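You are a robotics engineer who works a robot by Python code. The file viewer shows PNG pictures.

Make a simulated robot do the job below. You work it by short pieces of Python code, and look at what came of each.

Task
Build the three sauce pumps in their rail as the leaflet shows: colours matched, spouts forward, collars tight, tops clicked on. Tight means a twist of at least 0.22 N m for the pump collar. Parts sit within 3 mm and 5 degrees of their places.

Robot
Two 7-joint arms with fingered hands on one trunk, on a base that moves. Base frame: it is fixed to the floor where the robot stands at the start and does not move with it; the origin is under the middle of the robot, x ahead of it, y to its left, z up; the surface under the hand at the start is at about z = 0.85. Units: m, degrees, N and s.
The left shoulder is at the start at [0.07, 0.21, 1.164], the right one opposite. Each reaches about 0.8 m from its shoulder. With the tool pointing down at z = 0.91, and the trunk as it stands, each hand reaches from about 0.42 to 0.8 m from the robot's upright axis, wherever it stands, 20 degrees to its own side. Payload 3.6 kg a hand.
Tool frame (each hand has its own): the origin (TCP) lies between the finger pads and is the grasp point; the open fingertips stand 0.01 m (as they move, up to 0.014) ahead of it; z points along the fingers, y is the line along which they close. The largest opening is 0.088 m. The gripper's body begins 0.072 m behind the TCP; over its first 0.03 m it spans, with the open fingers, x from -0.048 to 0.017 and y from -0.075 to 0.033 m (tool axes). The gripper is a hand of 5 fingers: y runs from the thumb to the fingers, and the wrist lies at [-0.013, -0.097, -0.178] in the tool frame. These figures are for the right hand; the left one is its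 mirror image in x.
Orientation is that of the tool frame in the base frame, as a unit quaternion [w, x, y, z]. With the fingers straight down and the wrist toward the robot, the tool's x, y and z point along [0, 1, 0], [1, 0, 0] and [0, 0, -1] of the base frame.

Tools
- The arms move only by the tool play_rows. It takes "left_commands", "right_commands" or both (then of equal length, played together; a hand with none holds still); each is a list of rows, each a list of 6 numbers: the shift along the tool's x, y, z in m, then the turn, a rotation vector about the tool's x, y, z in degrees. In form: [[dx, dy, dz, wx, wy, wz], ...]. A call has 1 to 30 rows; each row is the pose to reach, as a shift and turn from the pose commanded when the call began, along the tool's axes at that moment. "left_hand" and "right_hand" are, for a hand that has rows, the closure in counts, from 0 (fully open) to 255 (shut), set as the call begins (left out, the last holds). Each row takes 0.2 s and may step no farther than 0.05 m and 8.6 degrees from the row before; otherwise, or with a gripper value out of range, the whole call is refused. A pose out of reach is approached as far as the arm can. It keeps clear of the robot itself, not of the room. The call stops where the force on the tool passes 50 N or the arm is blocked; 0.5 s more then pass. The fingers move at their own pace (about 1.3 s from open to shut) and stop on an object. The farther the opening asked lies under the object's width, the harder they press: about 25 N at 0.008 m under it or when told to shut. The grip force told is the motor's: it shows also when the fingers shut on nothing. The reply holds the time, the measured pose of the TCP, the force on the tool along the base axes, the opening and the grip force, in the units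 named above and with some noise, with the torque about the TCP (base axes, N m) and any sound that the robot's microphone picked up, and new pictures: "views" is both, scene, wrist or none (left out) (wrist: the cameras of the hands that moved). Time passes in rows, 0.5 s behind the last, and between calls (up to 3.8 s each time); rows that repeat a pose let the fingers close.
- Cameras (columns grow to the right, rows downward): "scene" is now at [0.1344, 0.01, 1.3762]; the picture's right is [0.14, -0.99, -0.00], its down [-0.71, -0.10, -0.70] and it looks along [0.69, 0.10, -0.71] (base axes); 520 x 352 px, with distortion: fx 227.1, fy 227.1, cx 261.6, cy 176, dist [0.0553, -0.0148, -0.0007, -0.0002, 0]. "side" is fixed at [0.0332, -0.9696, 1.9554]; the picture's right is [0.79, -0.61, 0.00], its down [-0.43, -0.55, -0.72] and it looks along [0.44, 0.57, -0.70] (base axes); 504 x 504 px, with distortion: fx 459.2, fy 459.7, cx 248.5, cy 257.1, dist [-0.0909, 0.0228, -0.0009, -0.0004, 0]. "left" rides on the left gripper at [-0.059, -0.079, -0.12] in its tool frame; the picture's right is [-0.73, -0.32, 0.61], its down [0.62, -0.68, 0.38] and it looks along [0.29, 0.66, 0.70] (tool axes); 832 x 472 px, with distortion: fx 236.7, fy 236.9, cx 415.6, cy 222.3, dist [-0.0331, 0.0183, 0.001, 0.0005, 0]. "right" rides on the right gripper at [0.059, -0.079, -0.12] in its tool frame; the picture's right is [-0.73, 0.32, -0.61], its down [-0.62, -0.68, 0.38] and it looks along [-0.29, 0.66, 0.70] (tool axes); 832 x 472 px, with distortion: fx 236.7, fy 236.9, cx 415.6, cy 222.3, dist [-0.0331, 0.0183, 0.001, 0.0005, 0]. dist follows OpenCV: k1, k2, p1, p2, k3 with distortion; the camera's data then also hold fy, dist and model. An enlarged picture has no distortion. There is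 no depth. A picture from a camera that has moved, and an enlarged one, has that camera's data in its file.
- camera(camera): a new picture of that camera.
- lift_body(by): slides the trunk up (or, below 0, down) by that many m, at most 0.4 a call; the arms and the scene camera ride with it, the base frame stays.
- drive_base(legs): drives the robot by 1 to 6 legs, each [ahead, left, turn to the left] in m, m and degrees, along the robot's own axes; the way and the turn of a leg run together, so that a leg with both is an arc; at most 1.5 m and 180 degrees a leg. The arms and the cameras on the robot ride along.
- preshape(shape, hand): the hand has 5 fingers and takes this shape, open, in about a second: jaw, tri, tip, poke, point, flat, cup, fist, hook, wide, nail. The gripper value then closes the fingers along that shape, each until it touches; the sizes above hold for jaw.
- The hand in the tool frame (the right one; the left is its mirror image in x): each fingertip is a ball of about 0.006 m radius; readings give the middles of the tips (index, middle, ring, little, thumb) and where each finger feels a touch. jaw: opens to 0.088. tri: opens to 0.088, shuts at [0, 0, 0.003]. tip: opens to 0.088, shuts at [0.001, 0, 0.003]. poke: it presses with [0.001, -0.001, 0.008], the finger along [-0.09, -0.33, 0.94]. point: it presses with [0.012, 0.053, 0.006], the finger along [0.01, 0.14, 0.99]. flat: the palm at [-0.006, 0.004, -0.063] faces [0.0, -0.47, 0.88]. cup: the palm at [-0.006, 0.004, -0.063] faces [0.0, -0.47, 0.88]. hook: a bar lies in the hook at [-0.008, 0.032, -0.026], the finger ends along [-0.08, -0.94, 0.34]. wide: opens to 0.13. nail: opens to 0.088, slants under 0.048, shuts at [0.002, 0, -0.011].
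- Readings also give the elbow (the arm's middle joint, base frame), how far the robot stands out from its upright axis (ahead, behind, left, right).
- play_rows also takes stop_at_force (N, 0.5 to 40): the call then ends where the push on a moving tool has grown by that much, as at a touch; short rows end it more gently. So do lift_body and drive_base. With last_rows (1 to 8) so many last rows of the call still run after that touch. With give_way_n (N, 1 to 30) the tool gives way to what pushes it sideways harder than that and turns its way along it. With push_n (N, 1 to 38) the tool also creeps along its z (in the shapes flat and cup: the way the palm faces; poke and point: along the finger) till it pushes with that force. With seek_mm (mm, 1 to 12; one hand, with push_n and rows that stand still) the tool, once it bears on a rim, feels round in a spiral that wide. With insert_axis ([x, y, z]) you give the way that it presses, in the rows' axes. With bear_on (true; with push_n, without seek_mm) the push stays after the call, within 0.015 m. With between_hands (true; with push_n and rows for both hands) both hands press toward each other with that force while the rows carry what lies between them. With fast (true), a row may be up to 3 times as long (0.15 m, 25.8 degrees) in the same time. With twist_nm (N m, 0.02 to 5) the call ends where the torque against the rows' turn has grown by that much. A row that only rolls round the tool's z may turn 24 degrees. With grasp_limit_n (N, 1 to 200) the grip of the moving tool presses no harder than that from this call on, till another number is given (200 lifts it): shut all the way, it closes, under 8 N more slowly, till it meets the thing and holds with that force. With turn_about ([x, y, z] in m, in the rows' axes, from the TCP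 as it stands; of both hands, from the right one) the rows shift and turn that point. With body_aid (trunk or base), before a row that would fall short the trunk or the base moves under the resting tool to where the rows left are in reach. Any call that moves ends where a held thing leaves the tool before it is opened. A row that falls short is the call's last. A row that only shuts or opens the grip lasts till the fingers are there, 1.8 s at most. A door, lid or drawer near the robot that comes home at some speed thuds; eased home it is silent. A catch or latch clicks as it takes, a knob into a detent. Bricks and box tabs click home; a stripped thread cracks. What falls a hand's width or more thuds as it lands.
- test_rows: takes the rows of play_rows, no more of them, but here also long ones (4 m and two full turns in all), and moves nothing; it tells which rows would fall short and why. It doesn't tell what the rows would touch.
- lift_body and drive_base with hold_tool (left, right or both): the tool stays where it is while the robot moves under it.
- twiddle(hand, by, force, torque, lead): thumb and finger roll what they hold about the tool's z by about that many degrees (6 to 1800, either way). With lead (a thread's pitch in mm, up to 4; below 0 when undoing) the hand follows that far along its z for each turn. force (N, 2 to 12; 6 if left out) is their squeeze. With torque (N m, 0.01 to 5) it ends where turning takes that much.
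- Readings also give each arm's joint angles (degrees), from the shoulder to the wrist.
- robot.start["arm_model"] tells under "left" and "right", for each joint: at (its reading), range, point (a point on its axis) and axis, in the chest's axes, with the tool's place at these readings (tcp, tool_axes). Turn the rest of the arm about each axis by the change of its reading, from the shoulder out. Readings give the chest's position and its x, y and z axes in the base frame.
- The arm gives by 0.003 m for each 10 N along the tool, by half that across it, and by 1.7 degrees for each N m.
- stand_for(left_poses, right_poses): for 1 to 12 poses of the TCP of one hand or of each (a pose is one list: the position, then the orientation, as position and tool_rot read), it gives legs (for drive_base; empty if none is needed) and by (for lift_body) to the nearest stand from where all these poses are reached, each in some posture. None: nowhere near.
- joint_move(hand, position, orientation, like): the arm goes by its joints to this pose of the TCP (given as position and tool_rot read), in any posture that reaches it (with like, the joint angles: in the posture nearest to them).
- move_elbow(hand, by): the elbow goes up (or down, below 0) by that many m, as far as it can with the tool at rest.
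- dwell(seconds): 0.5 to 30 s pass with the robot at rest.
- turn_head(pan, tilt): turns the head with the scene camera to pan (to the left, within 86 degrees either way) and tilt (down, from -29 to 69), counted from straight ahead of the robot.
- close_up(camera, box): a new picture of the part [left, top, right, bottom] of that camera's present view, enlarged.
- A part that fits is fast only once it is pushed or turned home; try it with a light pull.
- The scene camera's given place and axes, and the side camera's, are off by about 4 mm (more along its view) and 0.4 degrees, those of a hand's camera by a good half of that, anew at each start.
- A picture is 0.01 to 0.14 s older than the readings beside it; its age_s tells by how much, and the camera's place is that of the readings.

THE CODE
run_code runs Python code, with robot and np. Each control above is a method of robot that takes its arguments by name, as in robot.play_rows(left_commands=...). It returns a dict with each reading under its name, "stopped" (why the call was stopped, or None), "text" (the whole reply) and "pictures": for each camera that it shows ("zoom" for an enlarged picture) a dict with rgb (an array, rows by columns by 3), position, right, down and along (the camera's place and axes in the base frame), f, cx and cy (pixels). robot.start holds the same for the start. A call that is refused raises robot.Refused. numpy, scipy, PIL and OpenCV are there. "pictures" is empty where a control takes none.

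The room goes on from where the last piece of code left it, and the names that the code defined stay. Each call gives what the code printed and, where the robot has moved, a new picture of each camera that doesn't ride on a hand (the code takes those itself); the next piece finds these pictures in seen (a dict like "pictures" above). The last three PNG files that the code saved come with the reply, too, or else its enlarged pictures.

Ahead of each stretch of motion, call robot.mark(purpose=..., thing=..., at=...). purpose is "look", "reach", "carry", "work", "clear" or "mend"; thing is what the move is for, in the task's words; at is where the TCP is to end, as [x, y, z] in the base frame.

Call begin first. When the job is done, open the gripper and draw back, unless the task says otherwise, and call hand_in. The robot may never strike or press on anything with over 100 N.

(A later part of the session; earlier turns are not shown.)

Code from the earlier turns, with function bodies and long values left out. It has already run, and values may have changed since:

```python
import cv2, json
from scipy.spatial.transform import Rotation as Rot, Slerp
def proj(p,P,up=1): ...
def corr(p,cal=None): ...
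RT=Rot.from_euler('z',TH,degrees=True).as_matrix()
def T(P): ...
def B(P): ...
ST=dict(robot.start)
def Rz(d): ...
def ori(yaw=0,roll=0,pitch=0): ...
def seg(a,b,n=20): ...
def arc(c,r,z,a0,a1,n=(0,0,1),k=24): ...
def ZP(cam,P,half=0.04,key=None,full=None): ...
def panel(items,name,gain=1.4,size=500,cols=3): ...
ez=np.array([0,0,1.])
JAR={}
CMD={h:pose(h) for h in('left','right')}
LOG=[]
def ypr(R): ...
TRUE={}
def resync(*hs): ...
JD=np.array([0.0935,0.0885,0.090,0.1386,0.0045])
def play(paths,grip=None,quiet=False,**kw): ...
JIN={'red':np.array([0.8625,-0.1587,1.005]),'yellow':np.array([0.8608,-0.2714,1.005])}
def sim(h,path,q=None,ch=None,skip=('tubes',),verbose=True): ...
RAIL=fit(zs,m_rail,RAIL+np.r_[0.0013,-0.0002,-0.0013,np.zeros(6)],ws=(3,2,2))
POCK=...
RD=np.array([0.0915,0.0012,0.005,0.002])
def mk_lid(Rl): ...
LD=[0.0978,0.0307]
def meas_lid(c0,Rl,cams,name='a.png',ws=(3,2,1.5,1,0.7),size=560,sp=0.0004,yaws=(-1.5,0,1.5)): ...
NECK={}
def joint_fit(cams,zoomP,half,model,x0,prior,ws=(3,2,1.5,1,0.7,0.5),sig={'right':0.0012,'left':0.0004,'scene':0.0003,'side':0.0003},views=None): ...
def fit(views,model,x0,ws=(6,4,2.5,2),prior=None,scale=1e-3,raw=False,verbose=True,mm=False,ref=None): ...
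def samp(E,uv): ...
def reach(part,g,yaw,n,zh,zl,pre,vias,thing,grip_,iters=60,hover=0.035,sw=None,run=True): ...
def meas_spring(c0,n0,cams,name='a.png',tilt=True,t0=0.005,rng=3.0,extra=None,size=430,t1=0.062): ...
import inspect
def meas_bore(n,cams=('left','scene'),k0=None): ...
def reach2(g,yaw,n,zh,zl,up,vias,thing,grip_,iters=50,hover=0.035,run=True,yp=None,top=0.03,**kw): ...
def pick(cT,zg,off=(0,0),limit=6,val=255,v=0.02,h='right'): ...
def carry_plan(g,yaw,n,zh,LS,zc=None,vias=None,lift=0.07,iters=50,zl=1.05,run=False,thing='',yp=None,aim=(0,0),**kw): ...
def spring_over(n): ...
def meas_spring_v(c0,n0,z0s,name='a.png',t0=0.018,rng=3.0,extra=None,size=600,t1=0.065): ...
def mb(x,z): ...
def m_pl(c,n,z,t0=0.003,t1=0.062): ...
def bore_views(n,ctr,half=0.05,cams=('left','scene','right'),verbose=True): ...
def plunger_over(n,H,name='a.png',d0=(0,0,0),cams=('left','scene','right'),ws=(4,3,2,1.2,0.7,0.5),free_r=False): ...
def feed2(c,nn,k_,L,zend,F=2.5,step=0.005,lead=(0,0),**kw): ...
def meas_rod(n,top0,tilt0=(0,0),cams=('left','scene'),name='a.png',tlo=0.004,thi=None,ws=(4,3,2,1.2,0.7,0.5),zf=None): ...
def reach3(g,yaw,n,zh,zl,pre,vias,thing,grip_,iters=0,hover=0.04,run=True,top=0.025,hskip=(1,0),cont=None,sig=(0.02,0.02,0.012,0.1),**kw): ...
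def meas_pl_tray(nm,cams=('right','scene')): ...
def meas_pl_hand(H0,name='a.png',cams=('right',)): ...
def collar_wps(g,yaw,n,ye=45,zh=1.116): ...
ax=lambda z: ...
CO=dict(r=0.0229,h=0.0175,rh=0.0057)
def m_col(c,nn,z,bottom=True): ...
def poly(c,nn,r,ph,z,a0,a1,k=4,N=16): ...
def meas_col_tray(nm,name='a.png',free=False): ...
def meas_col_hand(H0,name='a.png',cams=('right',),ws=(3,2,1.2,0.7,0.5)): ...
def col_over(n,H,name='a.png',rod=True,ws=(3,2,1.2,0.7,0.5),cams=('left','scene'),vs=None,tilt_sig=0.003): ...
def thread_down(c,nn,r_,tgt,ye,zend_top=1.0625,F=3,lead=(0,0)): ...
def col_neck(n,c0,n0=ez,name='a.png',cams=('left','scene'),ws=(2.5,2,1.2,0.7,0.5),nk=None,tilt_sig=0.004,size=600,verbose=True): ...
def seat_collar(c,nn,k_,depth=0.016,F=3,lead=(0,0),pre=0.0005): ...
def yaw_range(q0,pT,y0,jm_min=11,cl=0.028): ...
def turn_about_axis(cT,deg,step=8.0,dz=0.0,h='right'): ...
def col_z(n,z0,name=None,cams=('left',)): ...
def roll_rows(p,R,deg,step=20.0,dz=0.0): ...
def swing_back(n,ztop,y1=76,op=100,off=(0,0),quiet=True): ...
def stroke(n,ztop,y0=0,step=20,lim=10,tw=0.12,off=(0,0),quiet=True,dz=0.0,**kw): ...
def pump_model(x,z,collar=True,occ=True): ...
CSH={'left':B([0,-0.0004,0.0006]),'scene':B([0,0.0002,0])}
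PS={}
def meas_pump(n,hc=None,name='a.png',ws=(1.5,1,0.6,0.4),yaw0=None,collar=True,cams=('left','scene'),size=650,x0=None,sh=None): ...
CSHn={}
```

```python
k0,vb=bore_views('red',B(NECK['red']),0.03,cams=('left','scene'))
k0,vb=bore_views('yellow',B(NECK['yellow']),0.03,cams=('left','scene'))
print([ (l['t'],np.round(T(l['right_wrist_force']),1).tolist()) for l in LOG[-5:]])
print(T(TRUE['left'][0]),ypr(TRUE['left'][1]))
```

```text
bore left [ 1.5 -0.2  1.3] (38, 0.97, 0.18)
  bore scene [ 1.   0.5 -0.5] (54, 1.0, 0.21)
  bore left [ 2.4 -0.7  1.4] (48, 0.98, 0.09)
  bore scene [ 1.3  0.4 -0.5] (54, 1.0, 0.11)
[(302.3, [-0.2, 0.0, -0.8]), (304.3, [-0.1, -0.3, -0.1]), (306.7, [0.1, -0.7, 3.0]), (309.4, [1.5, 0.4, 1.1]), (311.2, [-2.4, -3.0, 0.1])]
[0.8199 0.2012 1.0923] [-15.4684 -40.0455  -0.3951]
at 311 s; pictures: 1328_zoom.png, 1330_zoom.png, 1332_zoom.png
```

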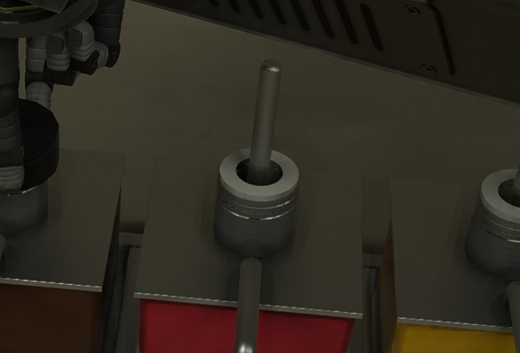

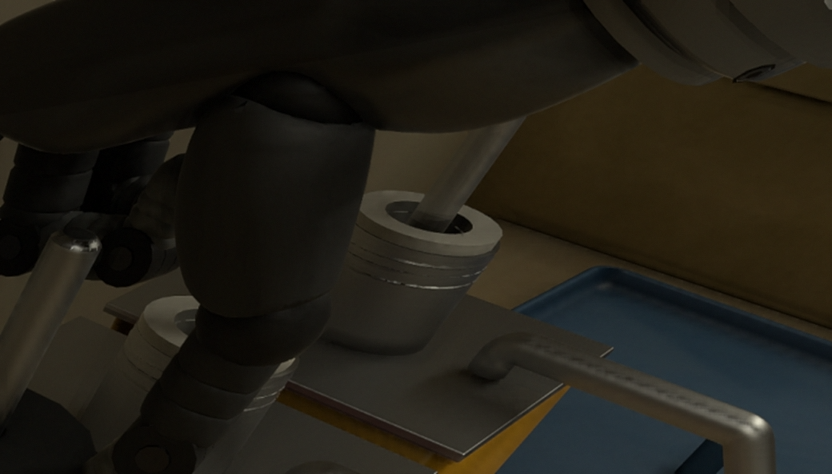

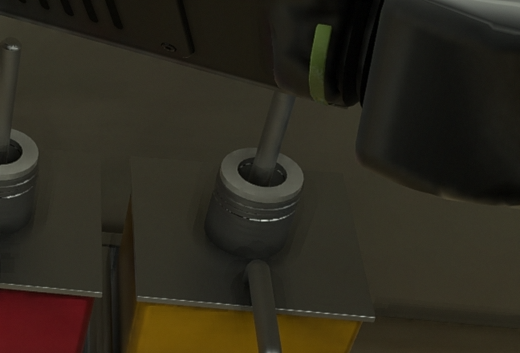

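```python
def meas_pump(n,hc=None,name='a.png',ws=(2,1.5,1,0.6,0.4),yaw0=None,collar=True,cams=('left','scene'),size=650,x0=None,verbose=True):
    x0=np.array(PS.get(n,np.r_[B(NECK[n]),0,0,0,0.015]) if x0 is None else x0); x0[3:5]=0
    if hc is not None: x0[6]=hc
    if yaw0 is not None: x0[5]=np.radians(yaw0)/10
    v0=[ZP(cm,x0[:3]-0.02*ez,0.072) for cm in cams]; best=None
    for dz in (0.0,0.001):
        vs=[dict(z) for z in v0]
        for z in vs: z['position']=np.array(z['position'])-CSHn.get(n,CSH)[z['cam']]-(dz*ez if z['cam']=='left' else 0)
        x,vs,mf,d=joint_fit(list(cams),None,0,lambda x,z:pump_model(x,z,collar),x0,lambda x:np.r_[(x[:2]-x0[:2])/0.002,(x[2]-1.0373)/0.0002,x[3:5]*10/np.radians(0.2),(x[6]-x0[6])/0.002],ws=ws,views=vs,sig={'left':0.001,'scene':0.0002,'right':0.0015})
        sc=fit.q[0]*fit.q[1]
        if best is None or sc>best[0]: best=(sc,x,vs,mf,d,fit.q)
    sc,x,vs,mf,d,q=best
    e=np.degrees(T(x[3:6]*10))
    if verbose: print(n,'neck',T(x[:3]),'vs pocket',np.round((T(x[:3])[:2]-POCK[n])*1000,1),'tilt/yaw',np.round(e,2),'collar over neck',round(x[6]*1000,2),q,np.round(T(d)*1000,1).tolist())
    if name: panel([(z,x0[:3]-0.02*ez,0.075,mf) for z in vs],name,size=size,gain=1.7)
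    PS[n]=x; return x
CSHn['red']={'left':B([0.0007,0,0.001]),'scene':B([0,0.0002,0])}; CSHn['yellow']={'left':B([0.0015,0,0.0005]),'scene':B([0,0.0002,0])}
x=meas_pump('brown',hc=0.0143,size=750)
```

```text
brown neck [ 0.8647 -0.0467  1.0374] vs pocket [1.7 3.5] tilt/yaw [-0.23 -0.13 -0.02] collar over neck 14.97 (263, 0.95, 0.36) [[-0.1, 0.7, 0.4], [0.0, -0.0, 0.1]]
at 311 s; pictures: a.png
```

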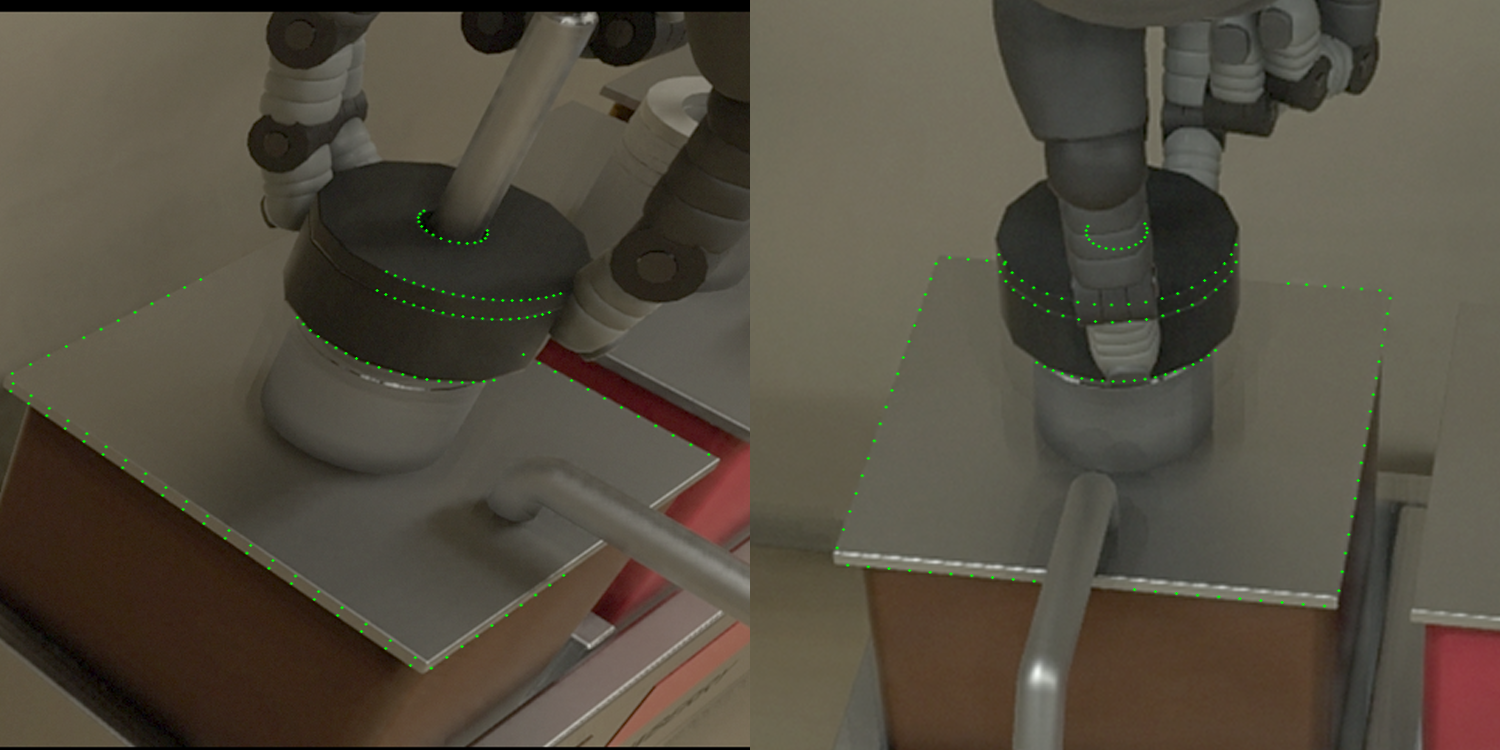

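```python
print(JD,RAIL,RD,JAR,JIN)
HCs={'brown':[x[6]]}
for i in range(2):
    zt=1.0373+PS['brown'][6]-0.0003
    r=swing_back('brown',zt)
    r=stroke('brown',zt,y0=1,quiet=False,dz=0.0006)
    x=meas_pump('brown',hc=PS['brown'][6]-0.0006); HCs['brown'].append(x[6])
    if r['stopped']: break
```

```text
[0.0935 0.0885 0.09   0.1386 0.0045] [ 0.8628 -0.1604  0.9496 -0.0001  0.115   0.34    0.0978  0.0988  0.1103] [0.0915 0.0012 0.005  0.002 ] {'brown': array([ 0.7953, -0.7158,  0.9949, -0.0321,  0.094 ,  0.088 ,  0.0884,  0.139 ]), 'yellow': array([ 0.6322,  0.2117,  0.9923, -0.0001,  0.0937,  0.088 ,  0.0884,  0.139 ]), 'red': array([ 0.6334,  0.3199,  0.9919, -0.0002,  0.0937,  0.088 ,  0.0884,  0.139 ])} {'red': array([ 0.8625, -0.1593,  1.005 , -0.2034]), 'yellow': array([ 0.861 , -0.2716,  1.0048, -0.3173]), 'brown': array([ 0.8631, -0.0487,  1.0043, -1.066 ])}
  sim right rows 6 worst (0.03, 'leaf', 'upper', 0) jmargin 13.9 J6 minJ2 -5 err 0.0 end q [ 103   -5 -105   60   74  -67   70] sw -70 elbow [ 0.6065 -0.304   1.2525]
t 315.7 stopped None chest [ 0.2426 -0.1489  1.1934] {'right_touch': [[0.0061, 0.021, 0.0032], [-0.0083, 0.0211, 0.0043], None, None, [-0.0001, -0.0243, 0.0025]], 'stops so far': 1}
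  right T [ 0.8652 -0.0481  1.0472] ypr [1.1 0.1 0. ] cmd-true [-0.3  0.9  1.3] F [-0.1 -0.3  0. ] M [0.01 0.03 0.04] w 0.0389 grip 6.6
     q [ 100   -5 -100   60   70  -70   69] sw -76 elbow [ 0.6074 -0.3099  1.2414] [(-0.008, 'parts', 'knuck'), (0.062, 'leaf', 'upper')]
brown neck [ 0.8651 -0.0481  1.0374] vs pocket [2.1 2.1] tilt/yaw [-0.22 -0.24 -2.09] collar over neck 14.45 (264, 0.93, 0.36) [[-0.6, 0.6, 0.1], [0.0, -0.0, 0.1]]
  sim right rows 6 worst (0.031, 'leaf', 'upper', 0) jmargin 14.8 J6 minJ2 -5 err 0.0 end q [ 103   -5 -106   59   76  -66   70] sw -68 elbow [ 0.6046 -0.3023  1.2551]
t 320.5 stopped None chest [ 0.2434 -0.1504  1.1956] {'right_touch': [[0.0059, 0.0208, 0.0032], [-0.0064, 0.0204, 0.0032], None, None, [0.0008, -0.0239, 0.0022]], 'stops so far': 1}
  right T [ 0.8668 -0.0484  1.0477] ypr [ 0.8 -0.   0.1] cmd-true [-1.9  1.2  0.4] F [ 0.1 -0.8 -0.1] M [-0.03 -0.    0.03] w 0.0384 grip 9.8
     q [ 98  -4 -97  60  67 -72  69] sw -79 elbow [ 0.6071 -0.3141  1.236 ] [(-0.007, 'parts', 'knuck'), (0.057, 'leaf', 'upper')]
brown neck [ 0.8665 -0.0471  1.0374] vs pocket [3.5 3.1] tilt/yaw [-0.37 -0.27 -1.53] collar over neck 14.37 (254, 0.89, 0.34) [[-0.5, 1.4, -0.2], [0.0, -0.0, 0.1]]
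at 321 s; pictures: scene, side, a.png
```

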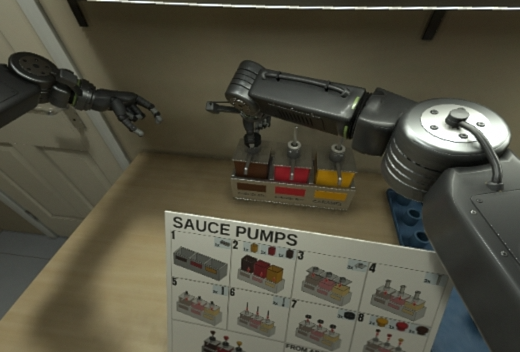

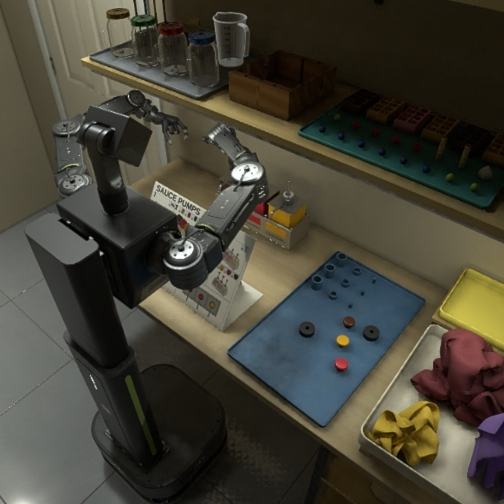

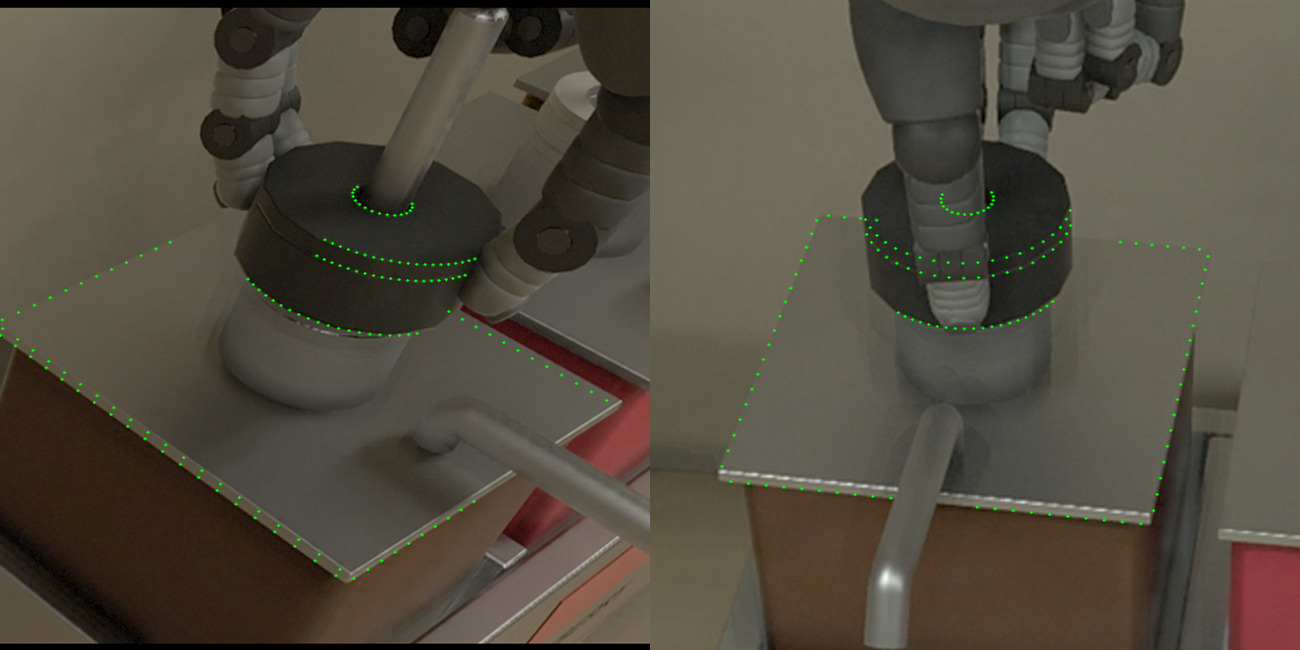

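```python
r=swing_back('brown',1.0505,quiet=False)
x=meas_pump('brown',hc=0.0135,size=750)
x=meas_pump('brown',hc=0.0135,size=750,cams=('scene',),name=None)
c=x[:3]
panel([(ZP(cm,c-0.008*ez,0.03),c-0.008*ez,0.03,[]) for cm in('left','scene')],'b.png',size=700,gain=1.9)
```

```text
sim right rows 6 worst (0.029, 'leaf', 'upper', 5) jmargin 9.6 J6 minJ2 -5 err 0.0 end q [ 89  -5 -78  36 103 -67 -39] sw -102 elbow [ 0.6131 -0.3085  1.1981]
t 324.1 stopped None chest [ 0.2428 -0.1497  1.1925] {'stops so far': 1}
  right T [ 0.8638 -0.0455  1.0482] ypr [75.9  0.1 -0.2] cmd-true [ 1.1 -1.8 -0.5] F [-0.8 -1.2  0.5] M [-0.01 -0.02  0.02] w 0.0536 grip 0.1
     q [ 91  -4 -80  38 105 -66 -39] sw -99 elbow [ 0.6106 -0.3126  1.2007] [(-0.007, 'parts', 'knuck'), (0.031, 'leaf', 'upper')]
brown neck [ 0.8659 -0.0482  1.0373] vs pocket [2.9 1.9] tilt/yaw [-0.22 -0.07 -1.08] collar over neck 13.97 (276, 0.93, 0.35) [[-0.0, 1.8, -0.0], [-0.0, -0.1, 0.0]]
brown neck [ 0.8657 -0.0485  1.0373] vs pocket [2.7 1.6] tilt/yaw [ 0.11 -0.09 -1.2 ] collar over neck 14.14 (130, 0.92, 0.44) [[-0.0, -0.0, 0.0]]
at 324 s; pictures: scene, side, a.png, b.png
```

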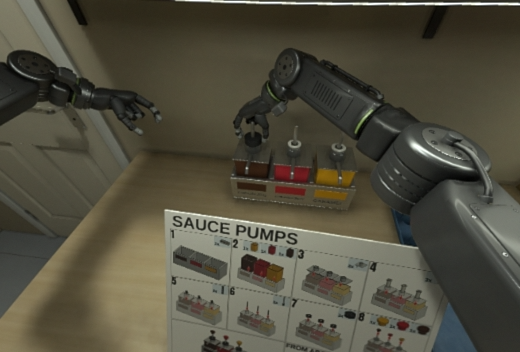

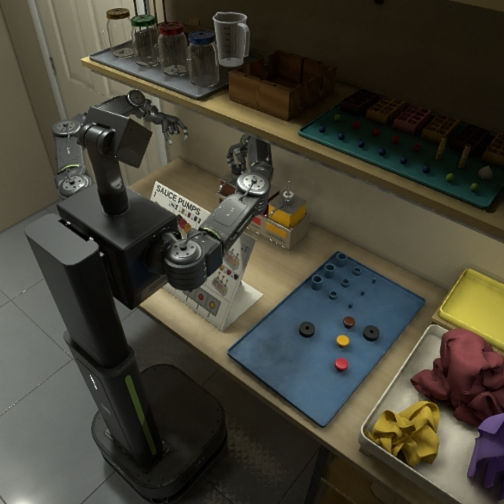

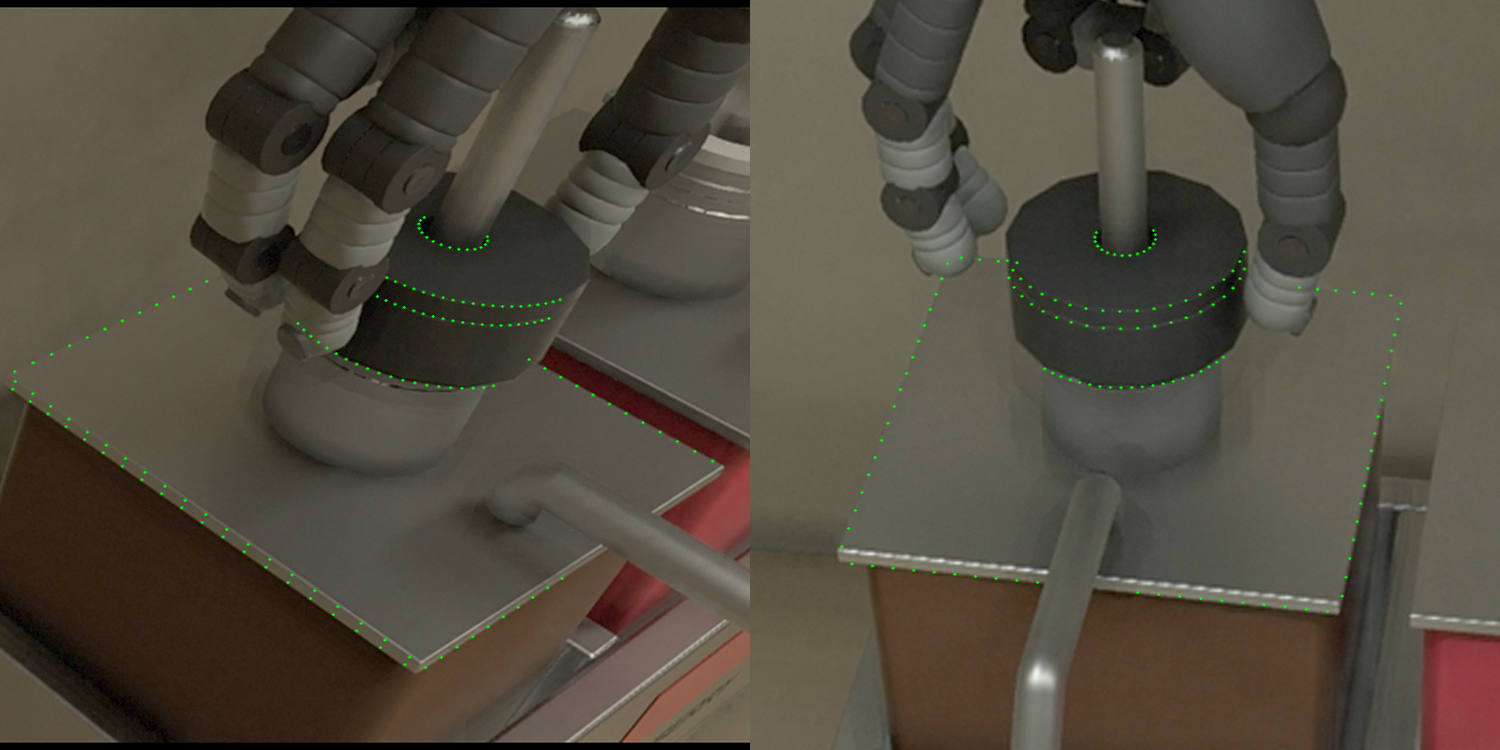

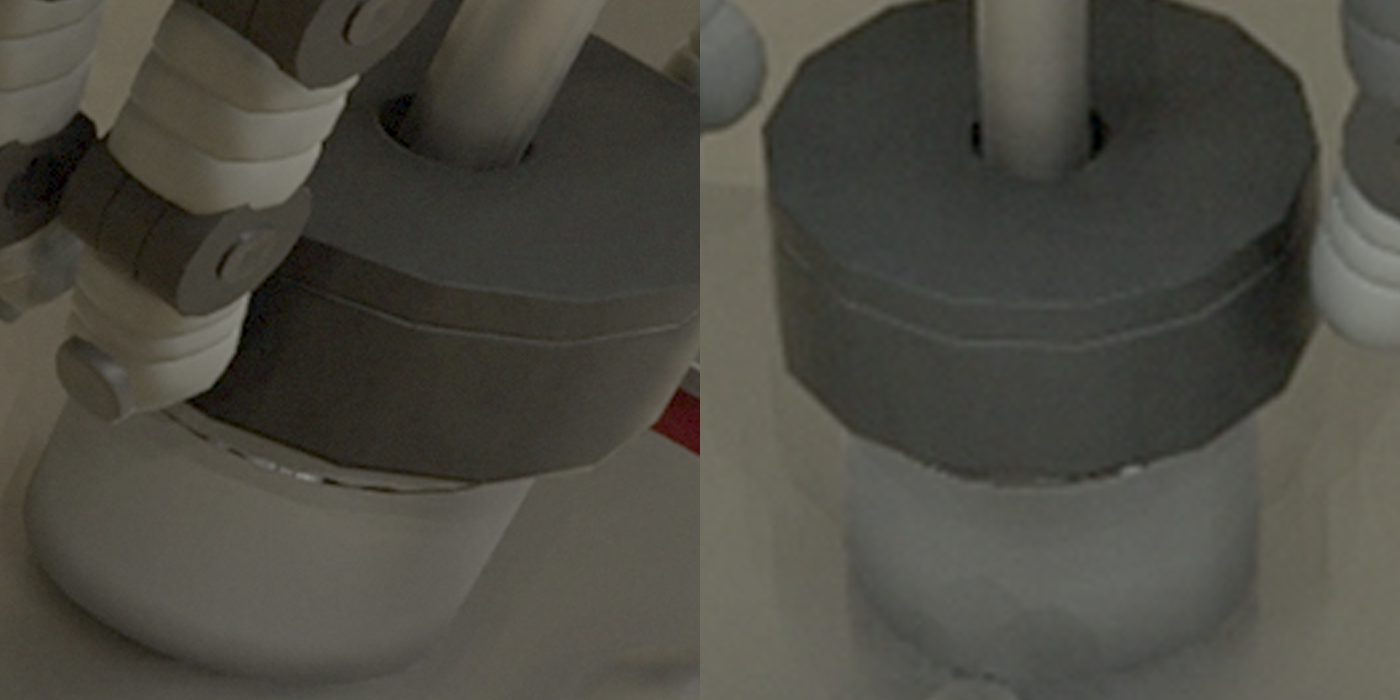

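```python
def col_phase(n,x,cam='scene',z=None):
    "phase of the 14-gon (table frame, deg mod 25.71) by edge strength along its near edges"
    R=Rot.from_rotvec(x[3:6]*10).as_matrix()@RT; t=x[:3]+x[6]*ez; z=z or ZP(cam,t-0.008*ez,0.03); zc=corr(z)
    g=cv2.GaussianBlur(z['rgb'].astype(np.float32).mean(2),(0,0),1.0); E=np.hypot(cv2.Sobel(g,cv2.CV_32F,1,0),cv2.Sobel(g,cv2.CV_32F,0,1)); best=[]
    for ph in np.arange(0,25.71,0.8):
        L=np.vstack(poly(t-CO['h']*ez,ez,0.0237,ph+12.9,zc,-65,65,8,14)+poly(t,ez,0.0237,ph+12.9,zc,105,160,8,14)+poly(t,ez,0.0237,ph+12.9,zc,200,255,8,14)); uv=proj(zc,L); s=0
        for dx in np.arange(-6,6.1,1.0):
            for dy in np.arange(-6,6.1,1.0): s=max(s,np.sqrt(samp(E,uv+[dx,dy])).mean())
        best.append((s,ph))
    return max(best)[1],round(max(best)[0]/min(best)[0],2)
print(col_phase('brown',PS['brown']))
AIM={'brown':np.array([0.8645,-0.049])}
def stroke(n,ztop,y0=1,step=20,lim=10,tw=0.12,quiet=True,dz=0.0005,fix=0.0012,**kw):
    resync('right'); p,R=CMD['right']; y=ypr(R)[0]; p1=B(np.r_[AIM[n]+[-0.0007,0.0006],ztop-0.0028])
    path=[(p,R)]+[(pp+(p1-p)*min(1,(i+1)/2),RR) for i,(pp,RR) in enumerate(roll_rows(p,R,y0-y,step,dz))]
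    q,W=sim('right',path,skip=('parts',),verbose=False)
    if W[0]<0.02 or sim.jm[0]<8.5: raise RuntimeError(f'{W} {sim.jm}')
    return play({'right':path},grip={'right':255},grasp_limit_n=lim,twist_nm=tw,quiet=quiet,**kw)
def swing_back(n,ztop,y1=75,op=100,quiet=True,lead=(0.0003,-0.0012)):
    resync('right'); p,R=CMD['right']; y=ypr(R)[0]; p1=B(np.r_[AIM[n]+lead,ztop-0.0028]); R1=ori(y); dR=Rot.from_matrix(R.T@R1).as_rotvec()
    rows=roll_rows(p,R,y1-y); N=len(rows)
    path=[(p,R)]+[(p+(p1-p)*(i+1)/N,R@Rot.from_rotvec(dR*(i+1)/N).as_matrix()@Rz(-(y1-y)*(i+1)/N)) for i in range(N)]
    q,W=sim('right',path,skip=('parts',),verbose=False)
    if W[0]<0.02 or sim.jm[0]<8.5: raise RuntimeError(f'{W} {sim.jm}')
    return play({'right':path},grip={'right':op},quiet=quiet)
t0=ST['t']; zt=1.0373+PS['brown'][6]
r=stroke('brown',zt,quiet=False); y_a=ypr(TRUE['right'][1])[0]
r=swing_back('brown',zt-0.0006,quiet=False)
x=meas_pump('brown',hc=PS['brown'][6]-0.0006,size=750); print(col_phase('brown',x))
```

```text
(np.float64(20.8), np.float32(1.04))
t 326.4 stopped None chest [ 0.2425 -0.1482  1.1911] {'right_touch': [[0.0066, 0.0192, 0.0035], [-0.0065, 0.0191, 0.003], None, None, [0.0009, -0.0258, 0.003]], 'stops so far': 1}
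  right T [ 0.8635 -0.0488  1.0476] ypr [ 1.1  0.1 -0.3] cmd-true [0.3 0.4 0.5] F [ 1.2 -1.3  0.1] M [0.01 0.05 0.05] w 0.0381 grip 9.8
     q [100  -4 -99  62  68 -70  70] sw -77 elbow [ 0.6067 -0.3155  1.2403] [(-0.009, 'parts', 'knuck'), (0.059, 'leaf', 'upper')]
t 328.8 stopped None chest [ 0.2416 -0.1485  1.1969] {'stops so far': 1}
  right T [ 0.8647 -0.0513  1.0481] ypr [74.9  0.4  0.2] cmd-true [ 0.1  1.1 -0.1] F [-0.3  0.9 -0.4] M [ 0.01 -0.01  0.03] w 0.0544 grip 0.0
     q [ 90  -3 -81  39 105 -66 -37] sw -98 elbow [ 0.6116 -0.3191  1.2055] [(-0.009, 'parts', 'knuck'), (0.033, 'leaf', 'upper')]
brown neck [ 0.8627 -0.0506  1.0373] vs pocket [-0.3 -0.5] tilt/yaw [-0.22 -0.07 -3.58] collar over neck 13.46 (279, 0.92, 0.33) [[-0.2, 1.6, -0.1], [-0.0, -0.1, 0.0]]
(np.float64(21.6), np.float32(1.06))
at 329 s; pictures: scene, side, a.png
```

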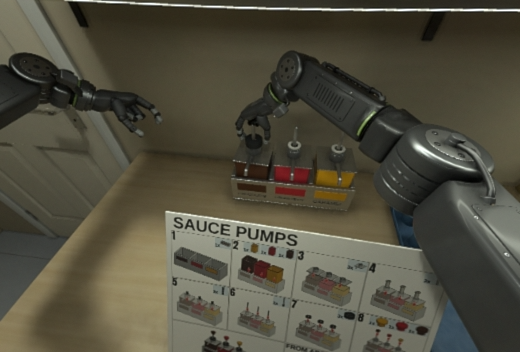

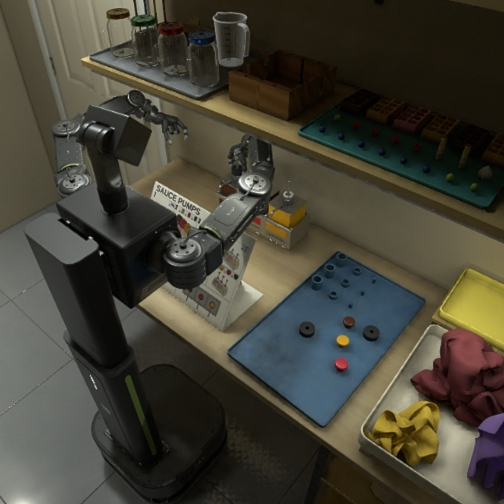

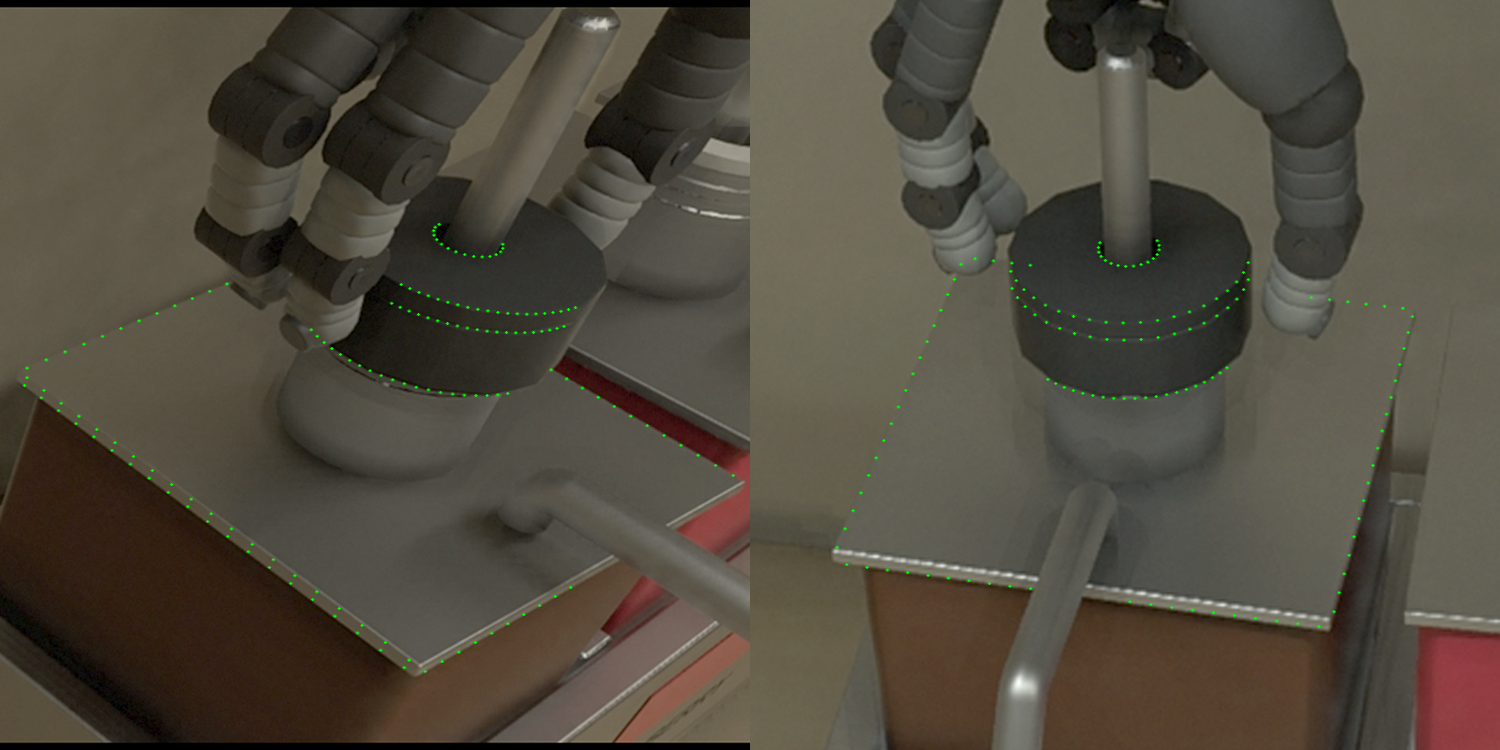

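```python
AIM['brown']=np.array([0.8642,-0.0492])
def run_down(n,k,until=0.0088,lead=(0.0,-0.0002),step=20,**kw):
    for i in range(k):
        zt=1.0373+PS[n][6]
        r=stroke(n,zt,step=step,**kw); a=(T(TRUE['right'][0]),np.round(T(ST['right_wrist_force']),1),np.round(T(ST['right_wrist_torque'])[2],2),ST['right_finger_force'],np.round(ST['right_joint angles']).astype(int).tolist())
        print('stroke',ST['t'],r['stopped'],*a)
        if r['stopped']: return r
        r=swing_back(n,zt-0.0006,lead=lead)
        print('   back',T(TRUE['right'][0]),np.round(ST['right_joint angles']).astype(int).tolist(),r['stopped'])
        x=meas_pump(n,hc=PS[n][6]-0.0006)
        if r['stopped'] or x[6]<until: return r
r=run_down('brown',5)
```

```text
stroke 331.4 None [ 0.865  -0.0493  1.0476] [ 0.4 -1.8  0.5] 0.06 9.3 [100, -4, -99, 61, 69, -71, 70]
   back [ 0.8624 -0.0487  1.0484] [92, -3, -85, 39, 109, -64, -37] None
brown neck [ 0.8653 -0.0473  1.0374] vs pocket [2.3 2.9] tilt/yaw [-0.15 -0.06 -0.01] collar over neck 12.45 (244, 0.91, 0.36) [[0.4, 0.0, -0.8], [0.0, 0.0, 0.1]]
stroke 336.0 None [ 0.8639 -0.0473  1.0468] [1.  1.  2.7] 0.02 10.1 [99, -4, -98, 60, 68, -71, 69]
   back [ 0.8641 -0.0504  1.045 ] [91, -3, -82, 40, 106, -65, -37] None
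brown neck [ 0.8655 -0.0486  1.0373] vs pocket [2.5 1.6] tilt/yaw [-0.18 -0.01 -1.06] collar over neck 12.14 (270, 0.93, 0.38) [[-0.2, 1.8, -0.0], [0.0, -0.1, 0.0]]
stroke 341.1 None [ 0.8625 -0.0475  1.0454] [ 0.6 -1.6  0.1] 0.02 9.8 [99, -4, -98, 61, 67, -71, 69]
   back [ 0.8651 -0.0495  1.0479] [90, -3, -80, 38, 104, -66, -38] None
brown neck [ 0.8646 -0.0486  1.0374] vs pocket [1.6 1.6] tilt/yaw [-0.2  -0.01 -2.13] collar over neck 11.66 (270, 0.93, 0.36) [[-0.9, 0.7, 0.4], [0.0, -0.0, 0.1]]
stroke 345.6 None [ 0.8637 -0.0508  1.0457] [ 0.8 -1.8  1.8] 0.04 9.8 [99, -4, -98, 61, 67, -72, 70]
   back [ 0.8642 -0.047   1.0458] [90, -4, -80, 37, 105, -66, -38] None
brown neck [ 0.8643 -0.0486  1.0374] vs pocket [1.3 1.5] tilt/yaw [-0.14 -0.08 -2.14] collar over neck 10.94 (275, 0.95, 0.37) [[-0.9, 1.0, 0.6], [0.0, -0.0, 0.1]]
stroke 350.5 None [ 0.8638 -0.0499  1.0449] [ 1.4 -1.6  0.3] 0.0 10.1 [98, -4, -97, 61, 67, -72, 69]
   back [ 0.8646 -0.0492  1.0434] [90, -4, -80, 38, 105, -66, -38] None
brown neck [ 0.8637 -0.0496  1.0373] vs pocket [0.7 0.6] tilt/yaw [-0.15 -0.05 -3.65] collar over neck 10.26 (276, 0.95, 0.36) [[0.5, 1.3, -0.5], [-0.0, -0.1, 0.0]]
at 353 s; pictures: scene, side, a.png
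```

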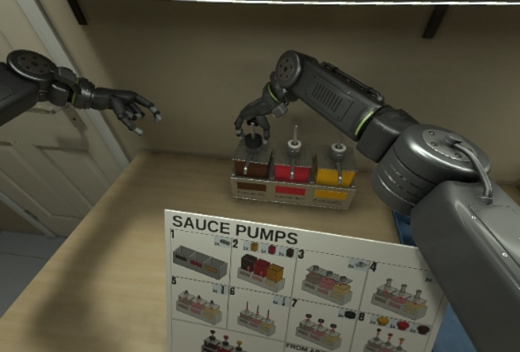

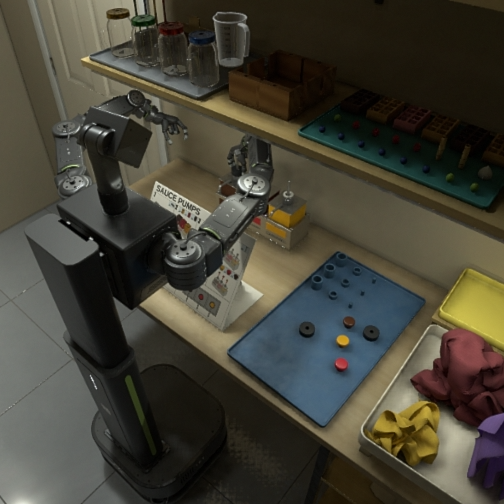

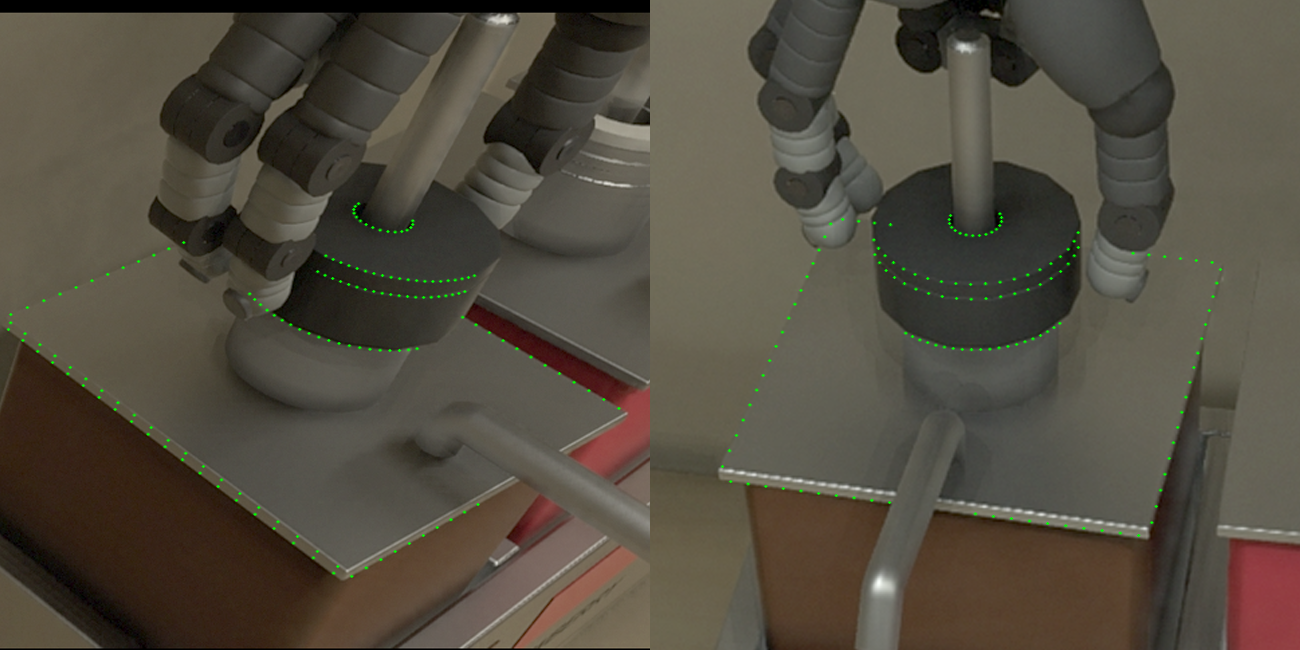

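```python
r=run_down('brown',3,until=0.0086)
```

```text
stroke 355.5 None [ 0.8645 -0.0488  1.0451] [ 1.2 -1.7  0.3] 0.06 6.7 [98, -4, -96, 61, 66, -72, 69]
   back [ 0.8627 -0.0497  1.0421] [90, -3, -80, 40, 103, -65, -36] None
brown neck [ 0.8643 -0.0477  1.0373] vs pocket [1.3 2.5] tilt/yaw [-0.19 -0.04 -1.01] collar over neck 9.77 (277, 0.92, 0.37) [[0.6, 1.0, 0.4], [-0.0, -0.0, 0.0]]
stroke 360.4 None [ 0.8643 -0.0479  1.0433] [ 0.2 -0.4 -2.3] 0.05 10.1 [98, -4, -96, 61, 66, -72, 69]
   back [ 0.8627 -0.0499  1.0461] [90, -3, -81, 39, 105, -66, -37] None
brown neck [ 0.8653 -0.048   1.0373] vs pocket [2.3 2.2] tilt/yaw [-0.19 -0.01 -1.39] collar over neck 9.13 (273, 0.95, 0.37) [[0.5, 1.3, -0.6], [-0.0, -0.1, 0.0]]
stroke 365.4 None [ 0.8642 -0.0489  1.0434] [-1.9  0.2  2.9] 0.05 9.8 [99, -4, -99, 60, 69, -70, 69]
   back [ 0.8644 -0.0489  1.0423] [90, -4, -81, 38, 105, -65, -38] None
brown neck [ 0.8653 -0.0488  1.0374] vs pocket [2.3 1.4] tilt/yaw [-0.17 -0.13 -1.96] collar over neck 8.61 (273, 0.96, 0.35) [[-0.7, 0.7, 0.6], [0.0, -0.0, 0.1]]
at 368 s; pictures: scene, side, a.png
```

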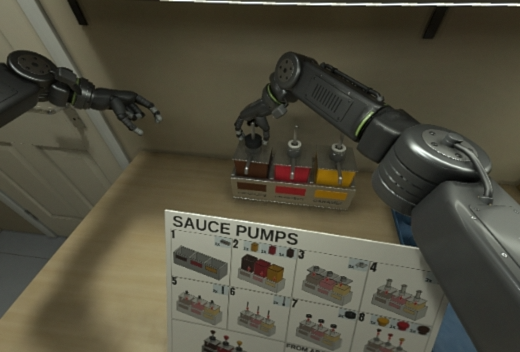

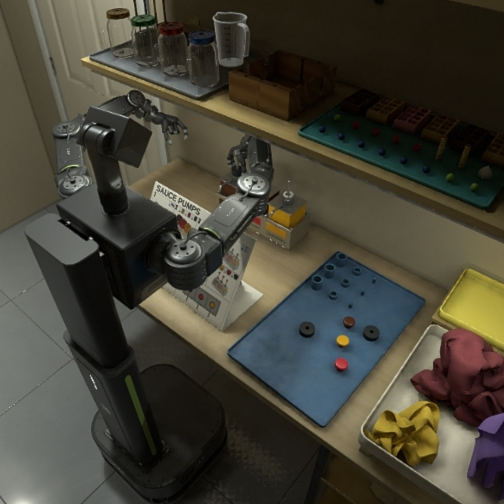

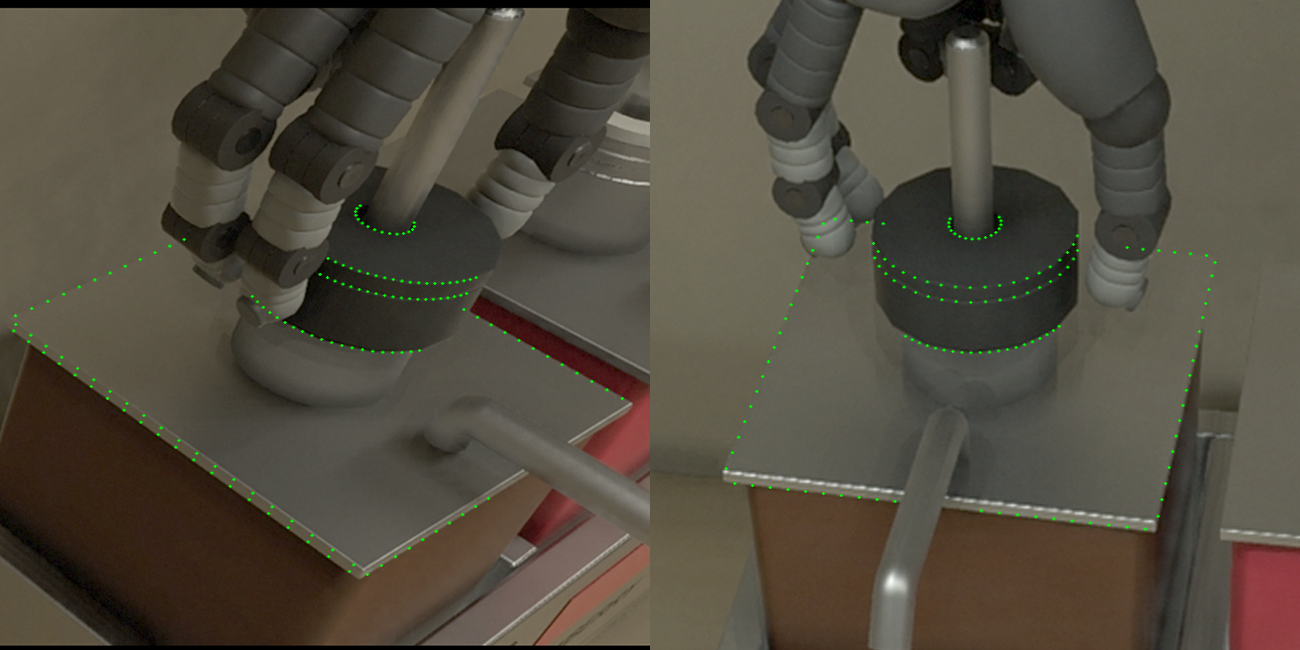

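```python
r=run_down('brown',3,until=0.005,step=9,tw=0.10)
print(r['text'][:300])
```

```text
stroke 370.9 None [ 0.8642 -0.0482  1.0414] [ 0.8 -1.9 -0.5] 0.02 10.3 [98, -4, -97, 61, 66, -72, 70]
   back [ 0.8638 -0.0491  1.0423] [91, -2, -82, 40, 106, -65, -37] None
brown neck [ 0.864  -0.0478  1.0374] vs pocket [1.  2.3] tilt/yaw [-0.18 -0.07 -1.4 ] collar over neck 8.01 (271, 0.94, 0.35) [[-0.5, 0.6, 0.8], [0.0, -0.0, 0.0]]
stroke 376.8 None [ 0.8637 -0.0491  1.0434] [ 0.8 -1.8 -0.2] 0.06 10.3 [98, -4, -97, 61, 66, -72, 70]
   back [ 0.8635 -0.0486  1.0414] [89, -3, -80, 39, 103, -66, -37] None
brown neck [ 0.864  -0.0487  1.0374] vs pocket [0.9 1.5] tilt/yaw [-0.15 -0.08 -2.25] collar over neck 7.28 (274, 0.94, 0.38) [[-0.7, 0.8, 0.9], [0.0, -0.0, 0.1]]
stroke 382.3 stopped in row 10 (right hand): the torque grew by the amount asked; the commanded pose is now the measured one [ 0.8625 -0.0495  1.0407] [ 0.1 -2.5  0. ] 0.11 10.1 [99, -2, -98, 63, 70, -66, 61]
t: 382.3
left_position: [0.755, 0.3793, 1.0916]
left_tool_rot: [0.239, 0.678, 0.65, -0.246]
left_wrist_force: [-0.1, -0.7, -0.4]
left_wrist_torque: [-0.05, 0.0, 0.0]
left_width: 0.0492
left_finger_force: 0.1
left_shape: tri
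left_fingertips: [[-0.0084, 0.0295, 0.0043], [0.0074, 0.0305, 0.0036], [0.02
at 382 s; pictures: scene, side, a.png
```

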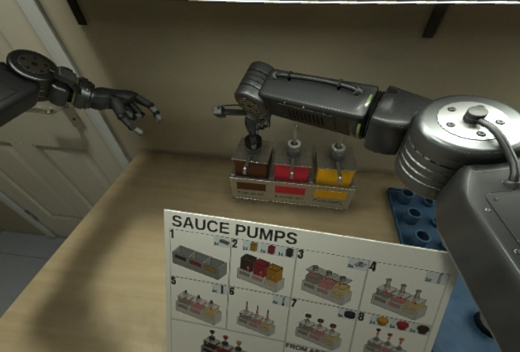

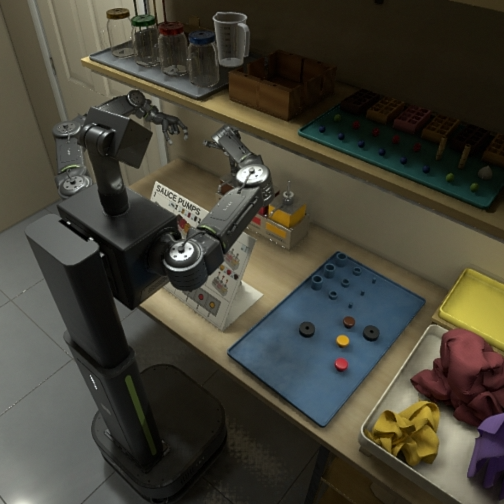

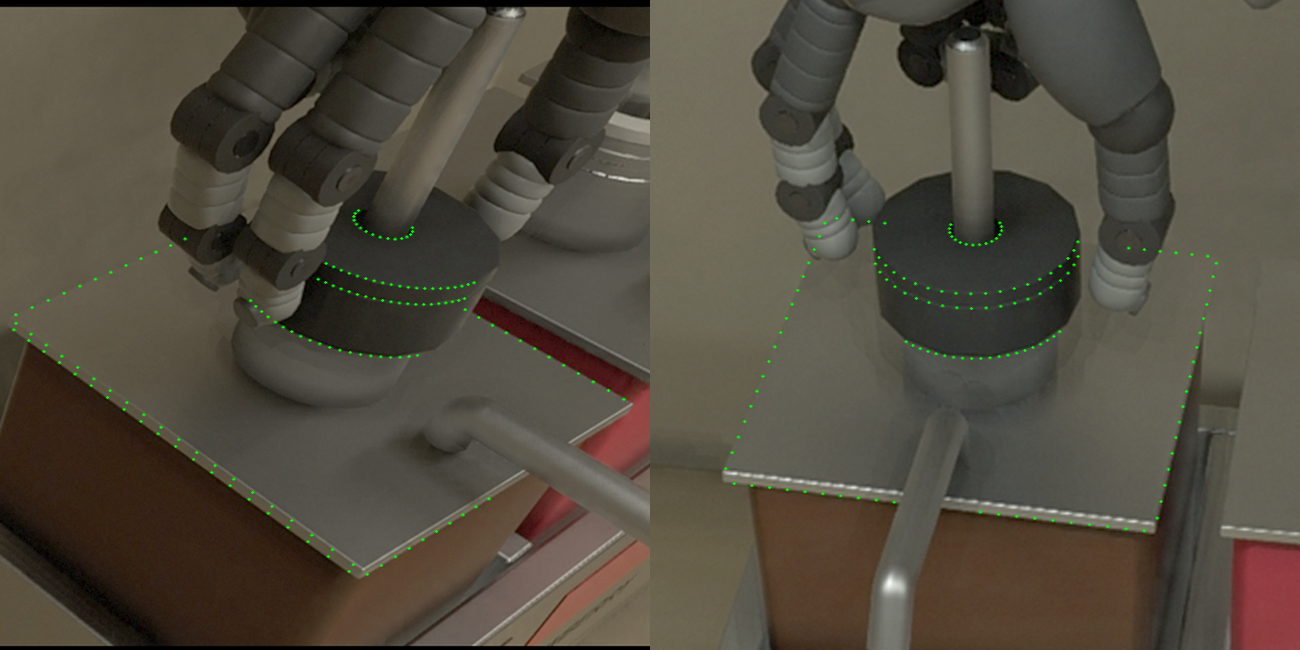

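```python
print(ypr(TRUE['right'][1]))
x=meas_pump('brown',hc=0.0068,yaw0=-4.5,ws=(3,2,1.5,1,0.6,0.4),size=750)
```

```text
[9.9209 0.1261 0.4109]
brown neck [ 0.8636 -0.05    1.0374] vs pocket [0.6 0.2] tilt/yaw [-0.04 -0.31 -4.59] collar over neck 7.26 (261, 0.95, 0.25) [[-1.0, 0.5, -0.1], [0.0, -0.0, 0.1]]
at 382 s; pictures: a.png
```

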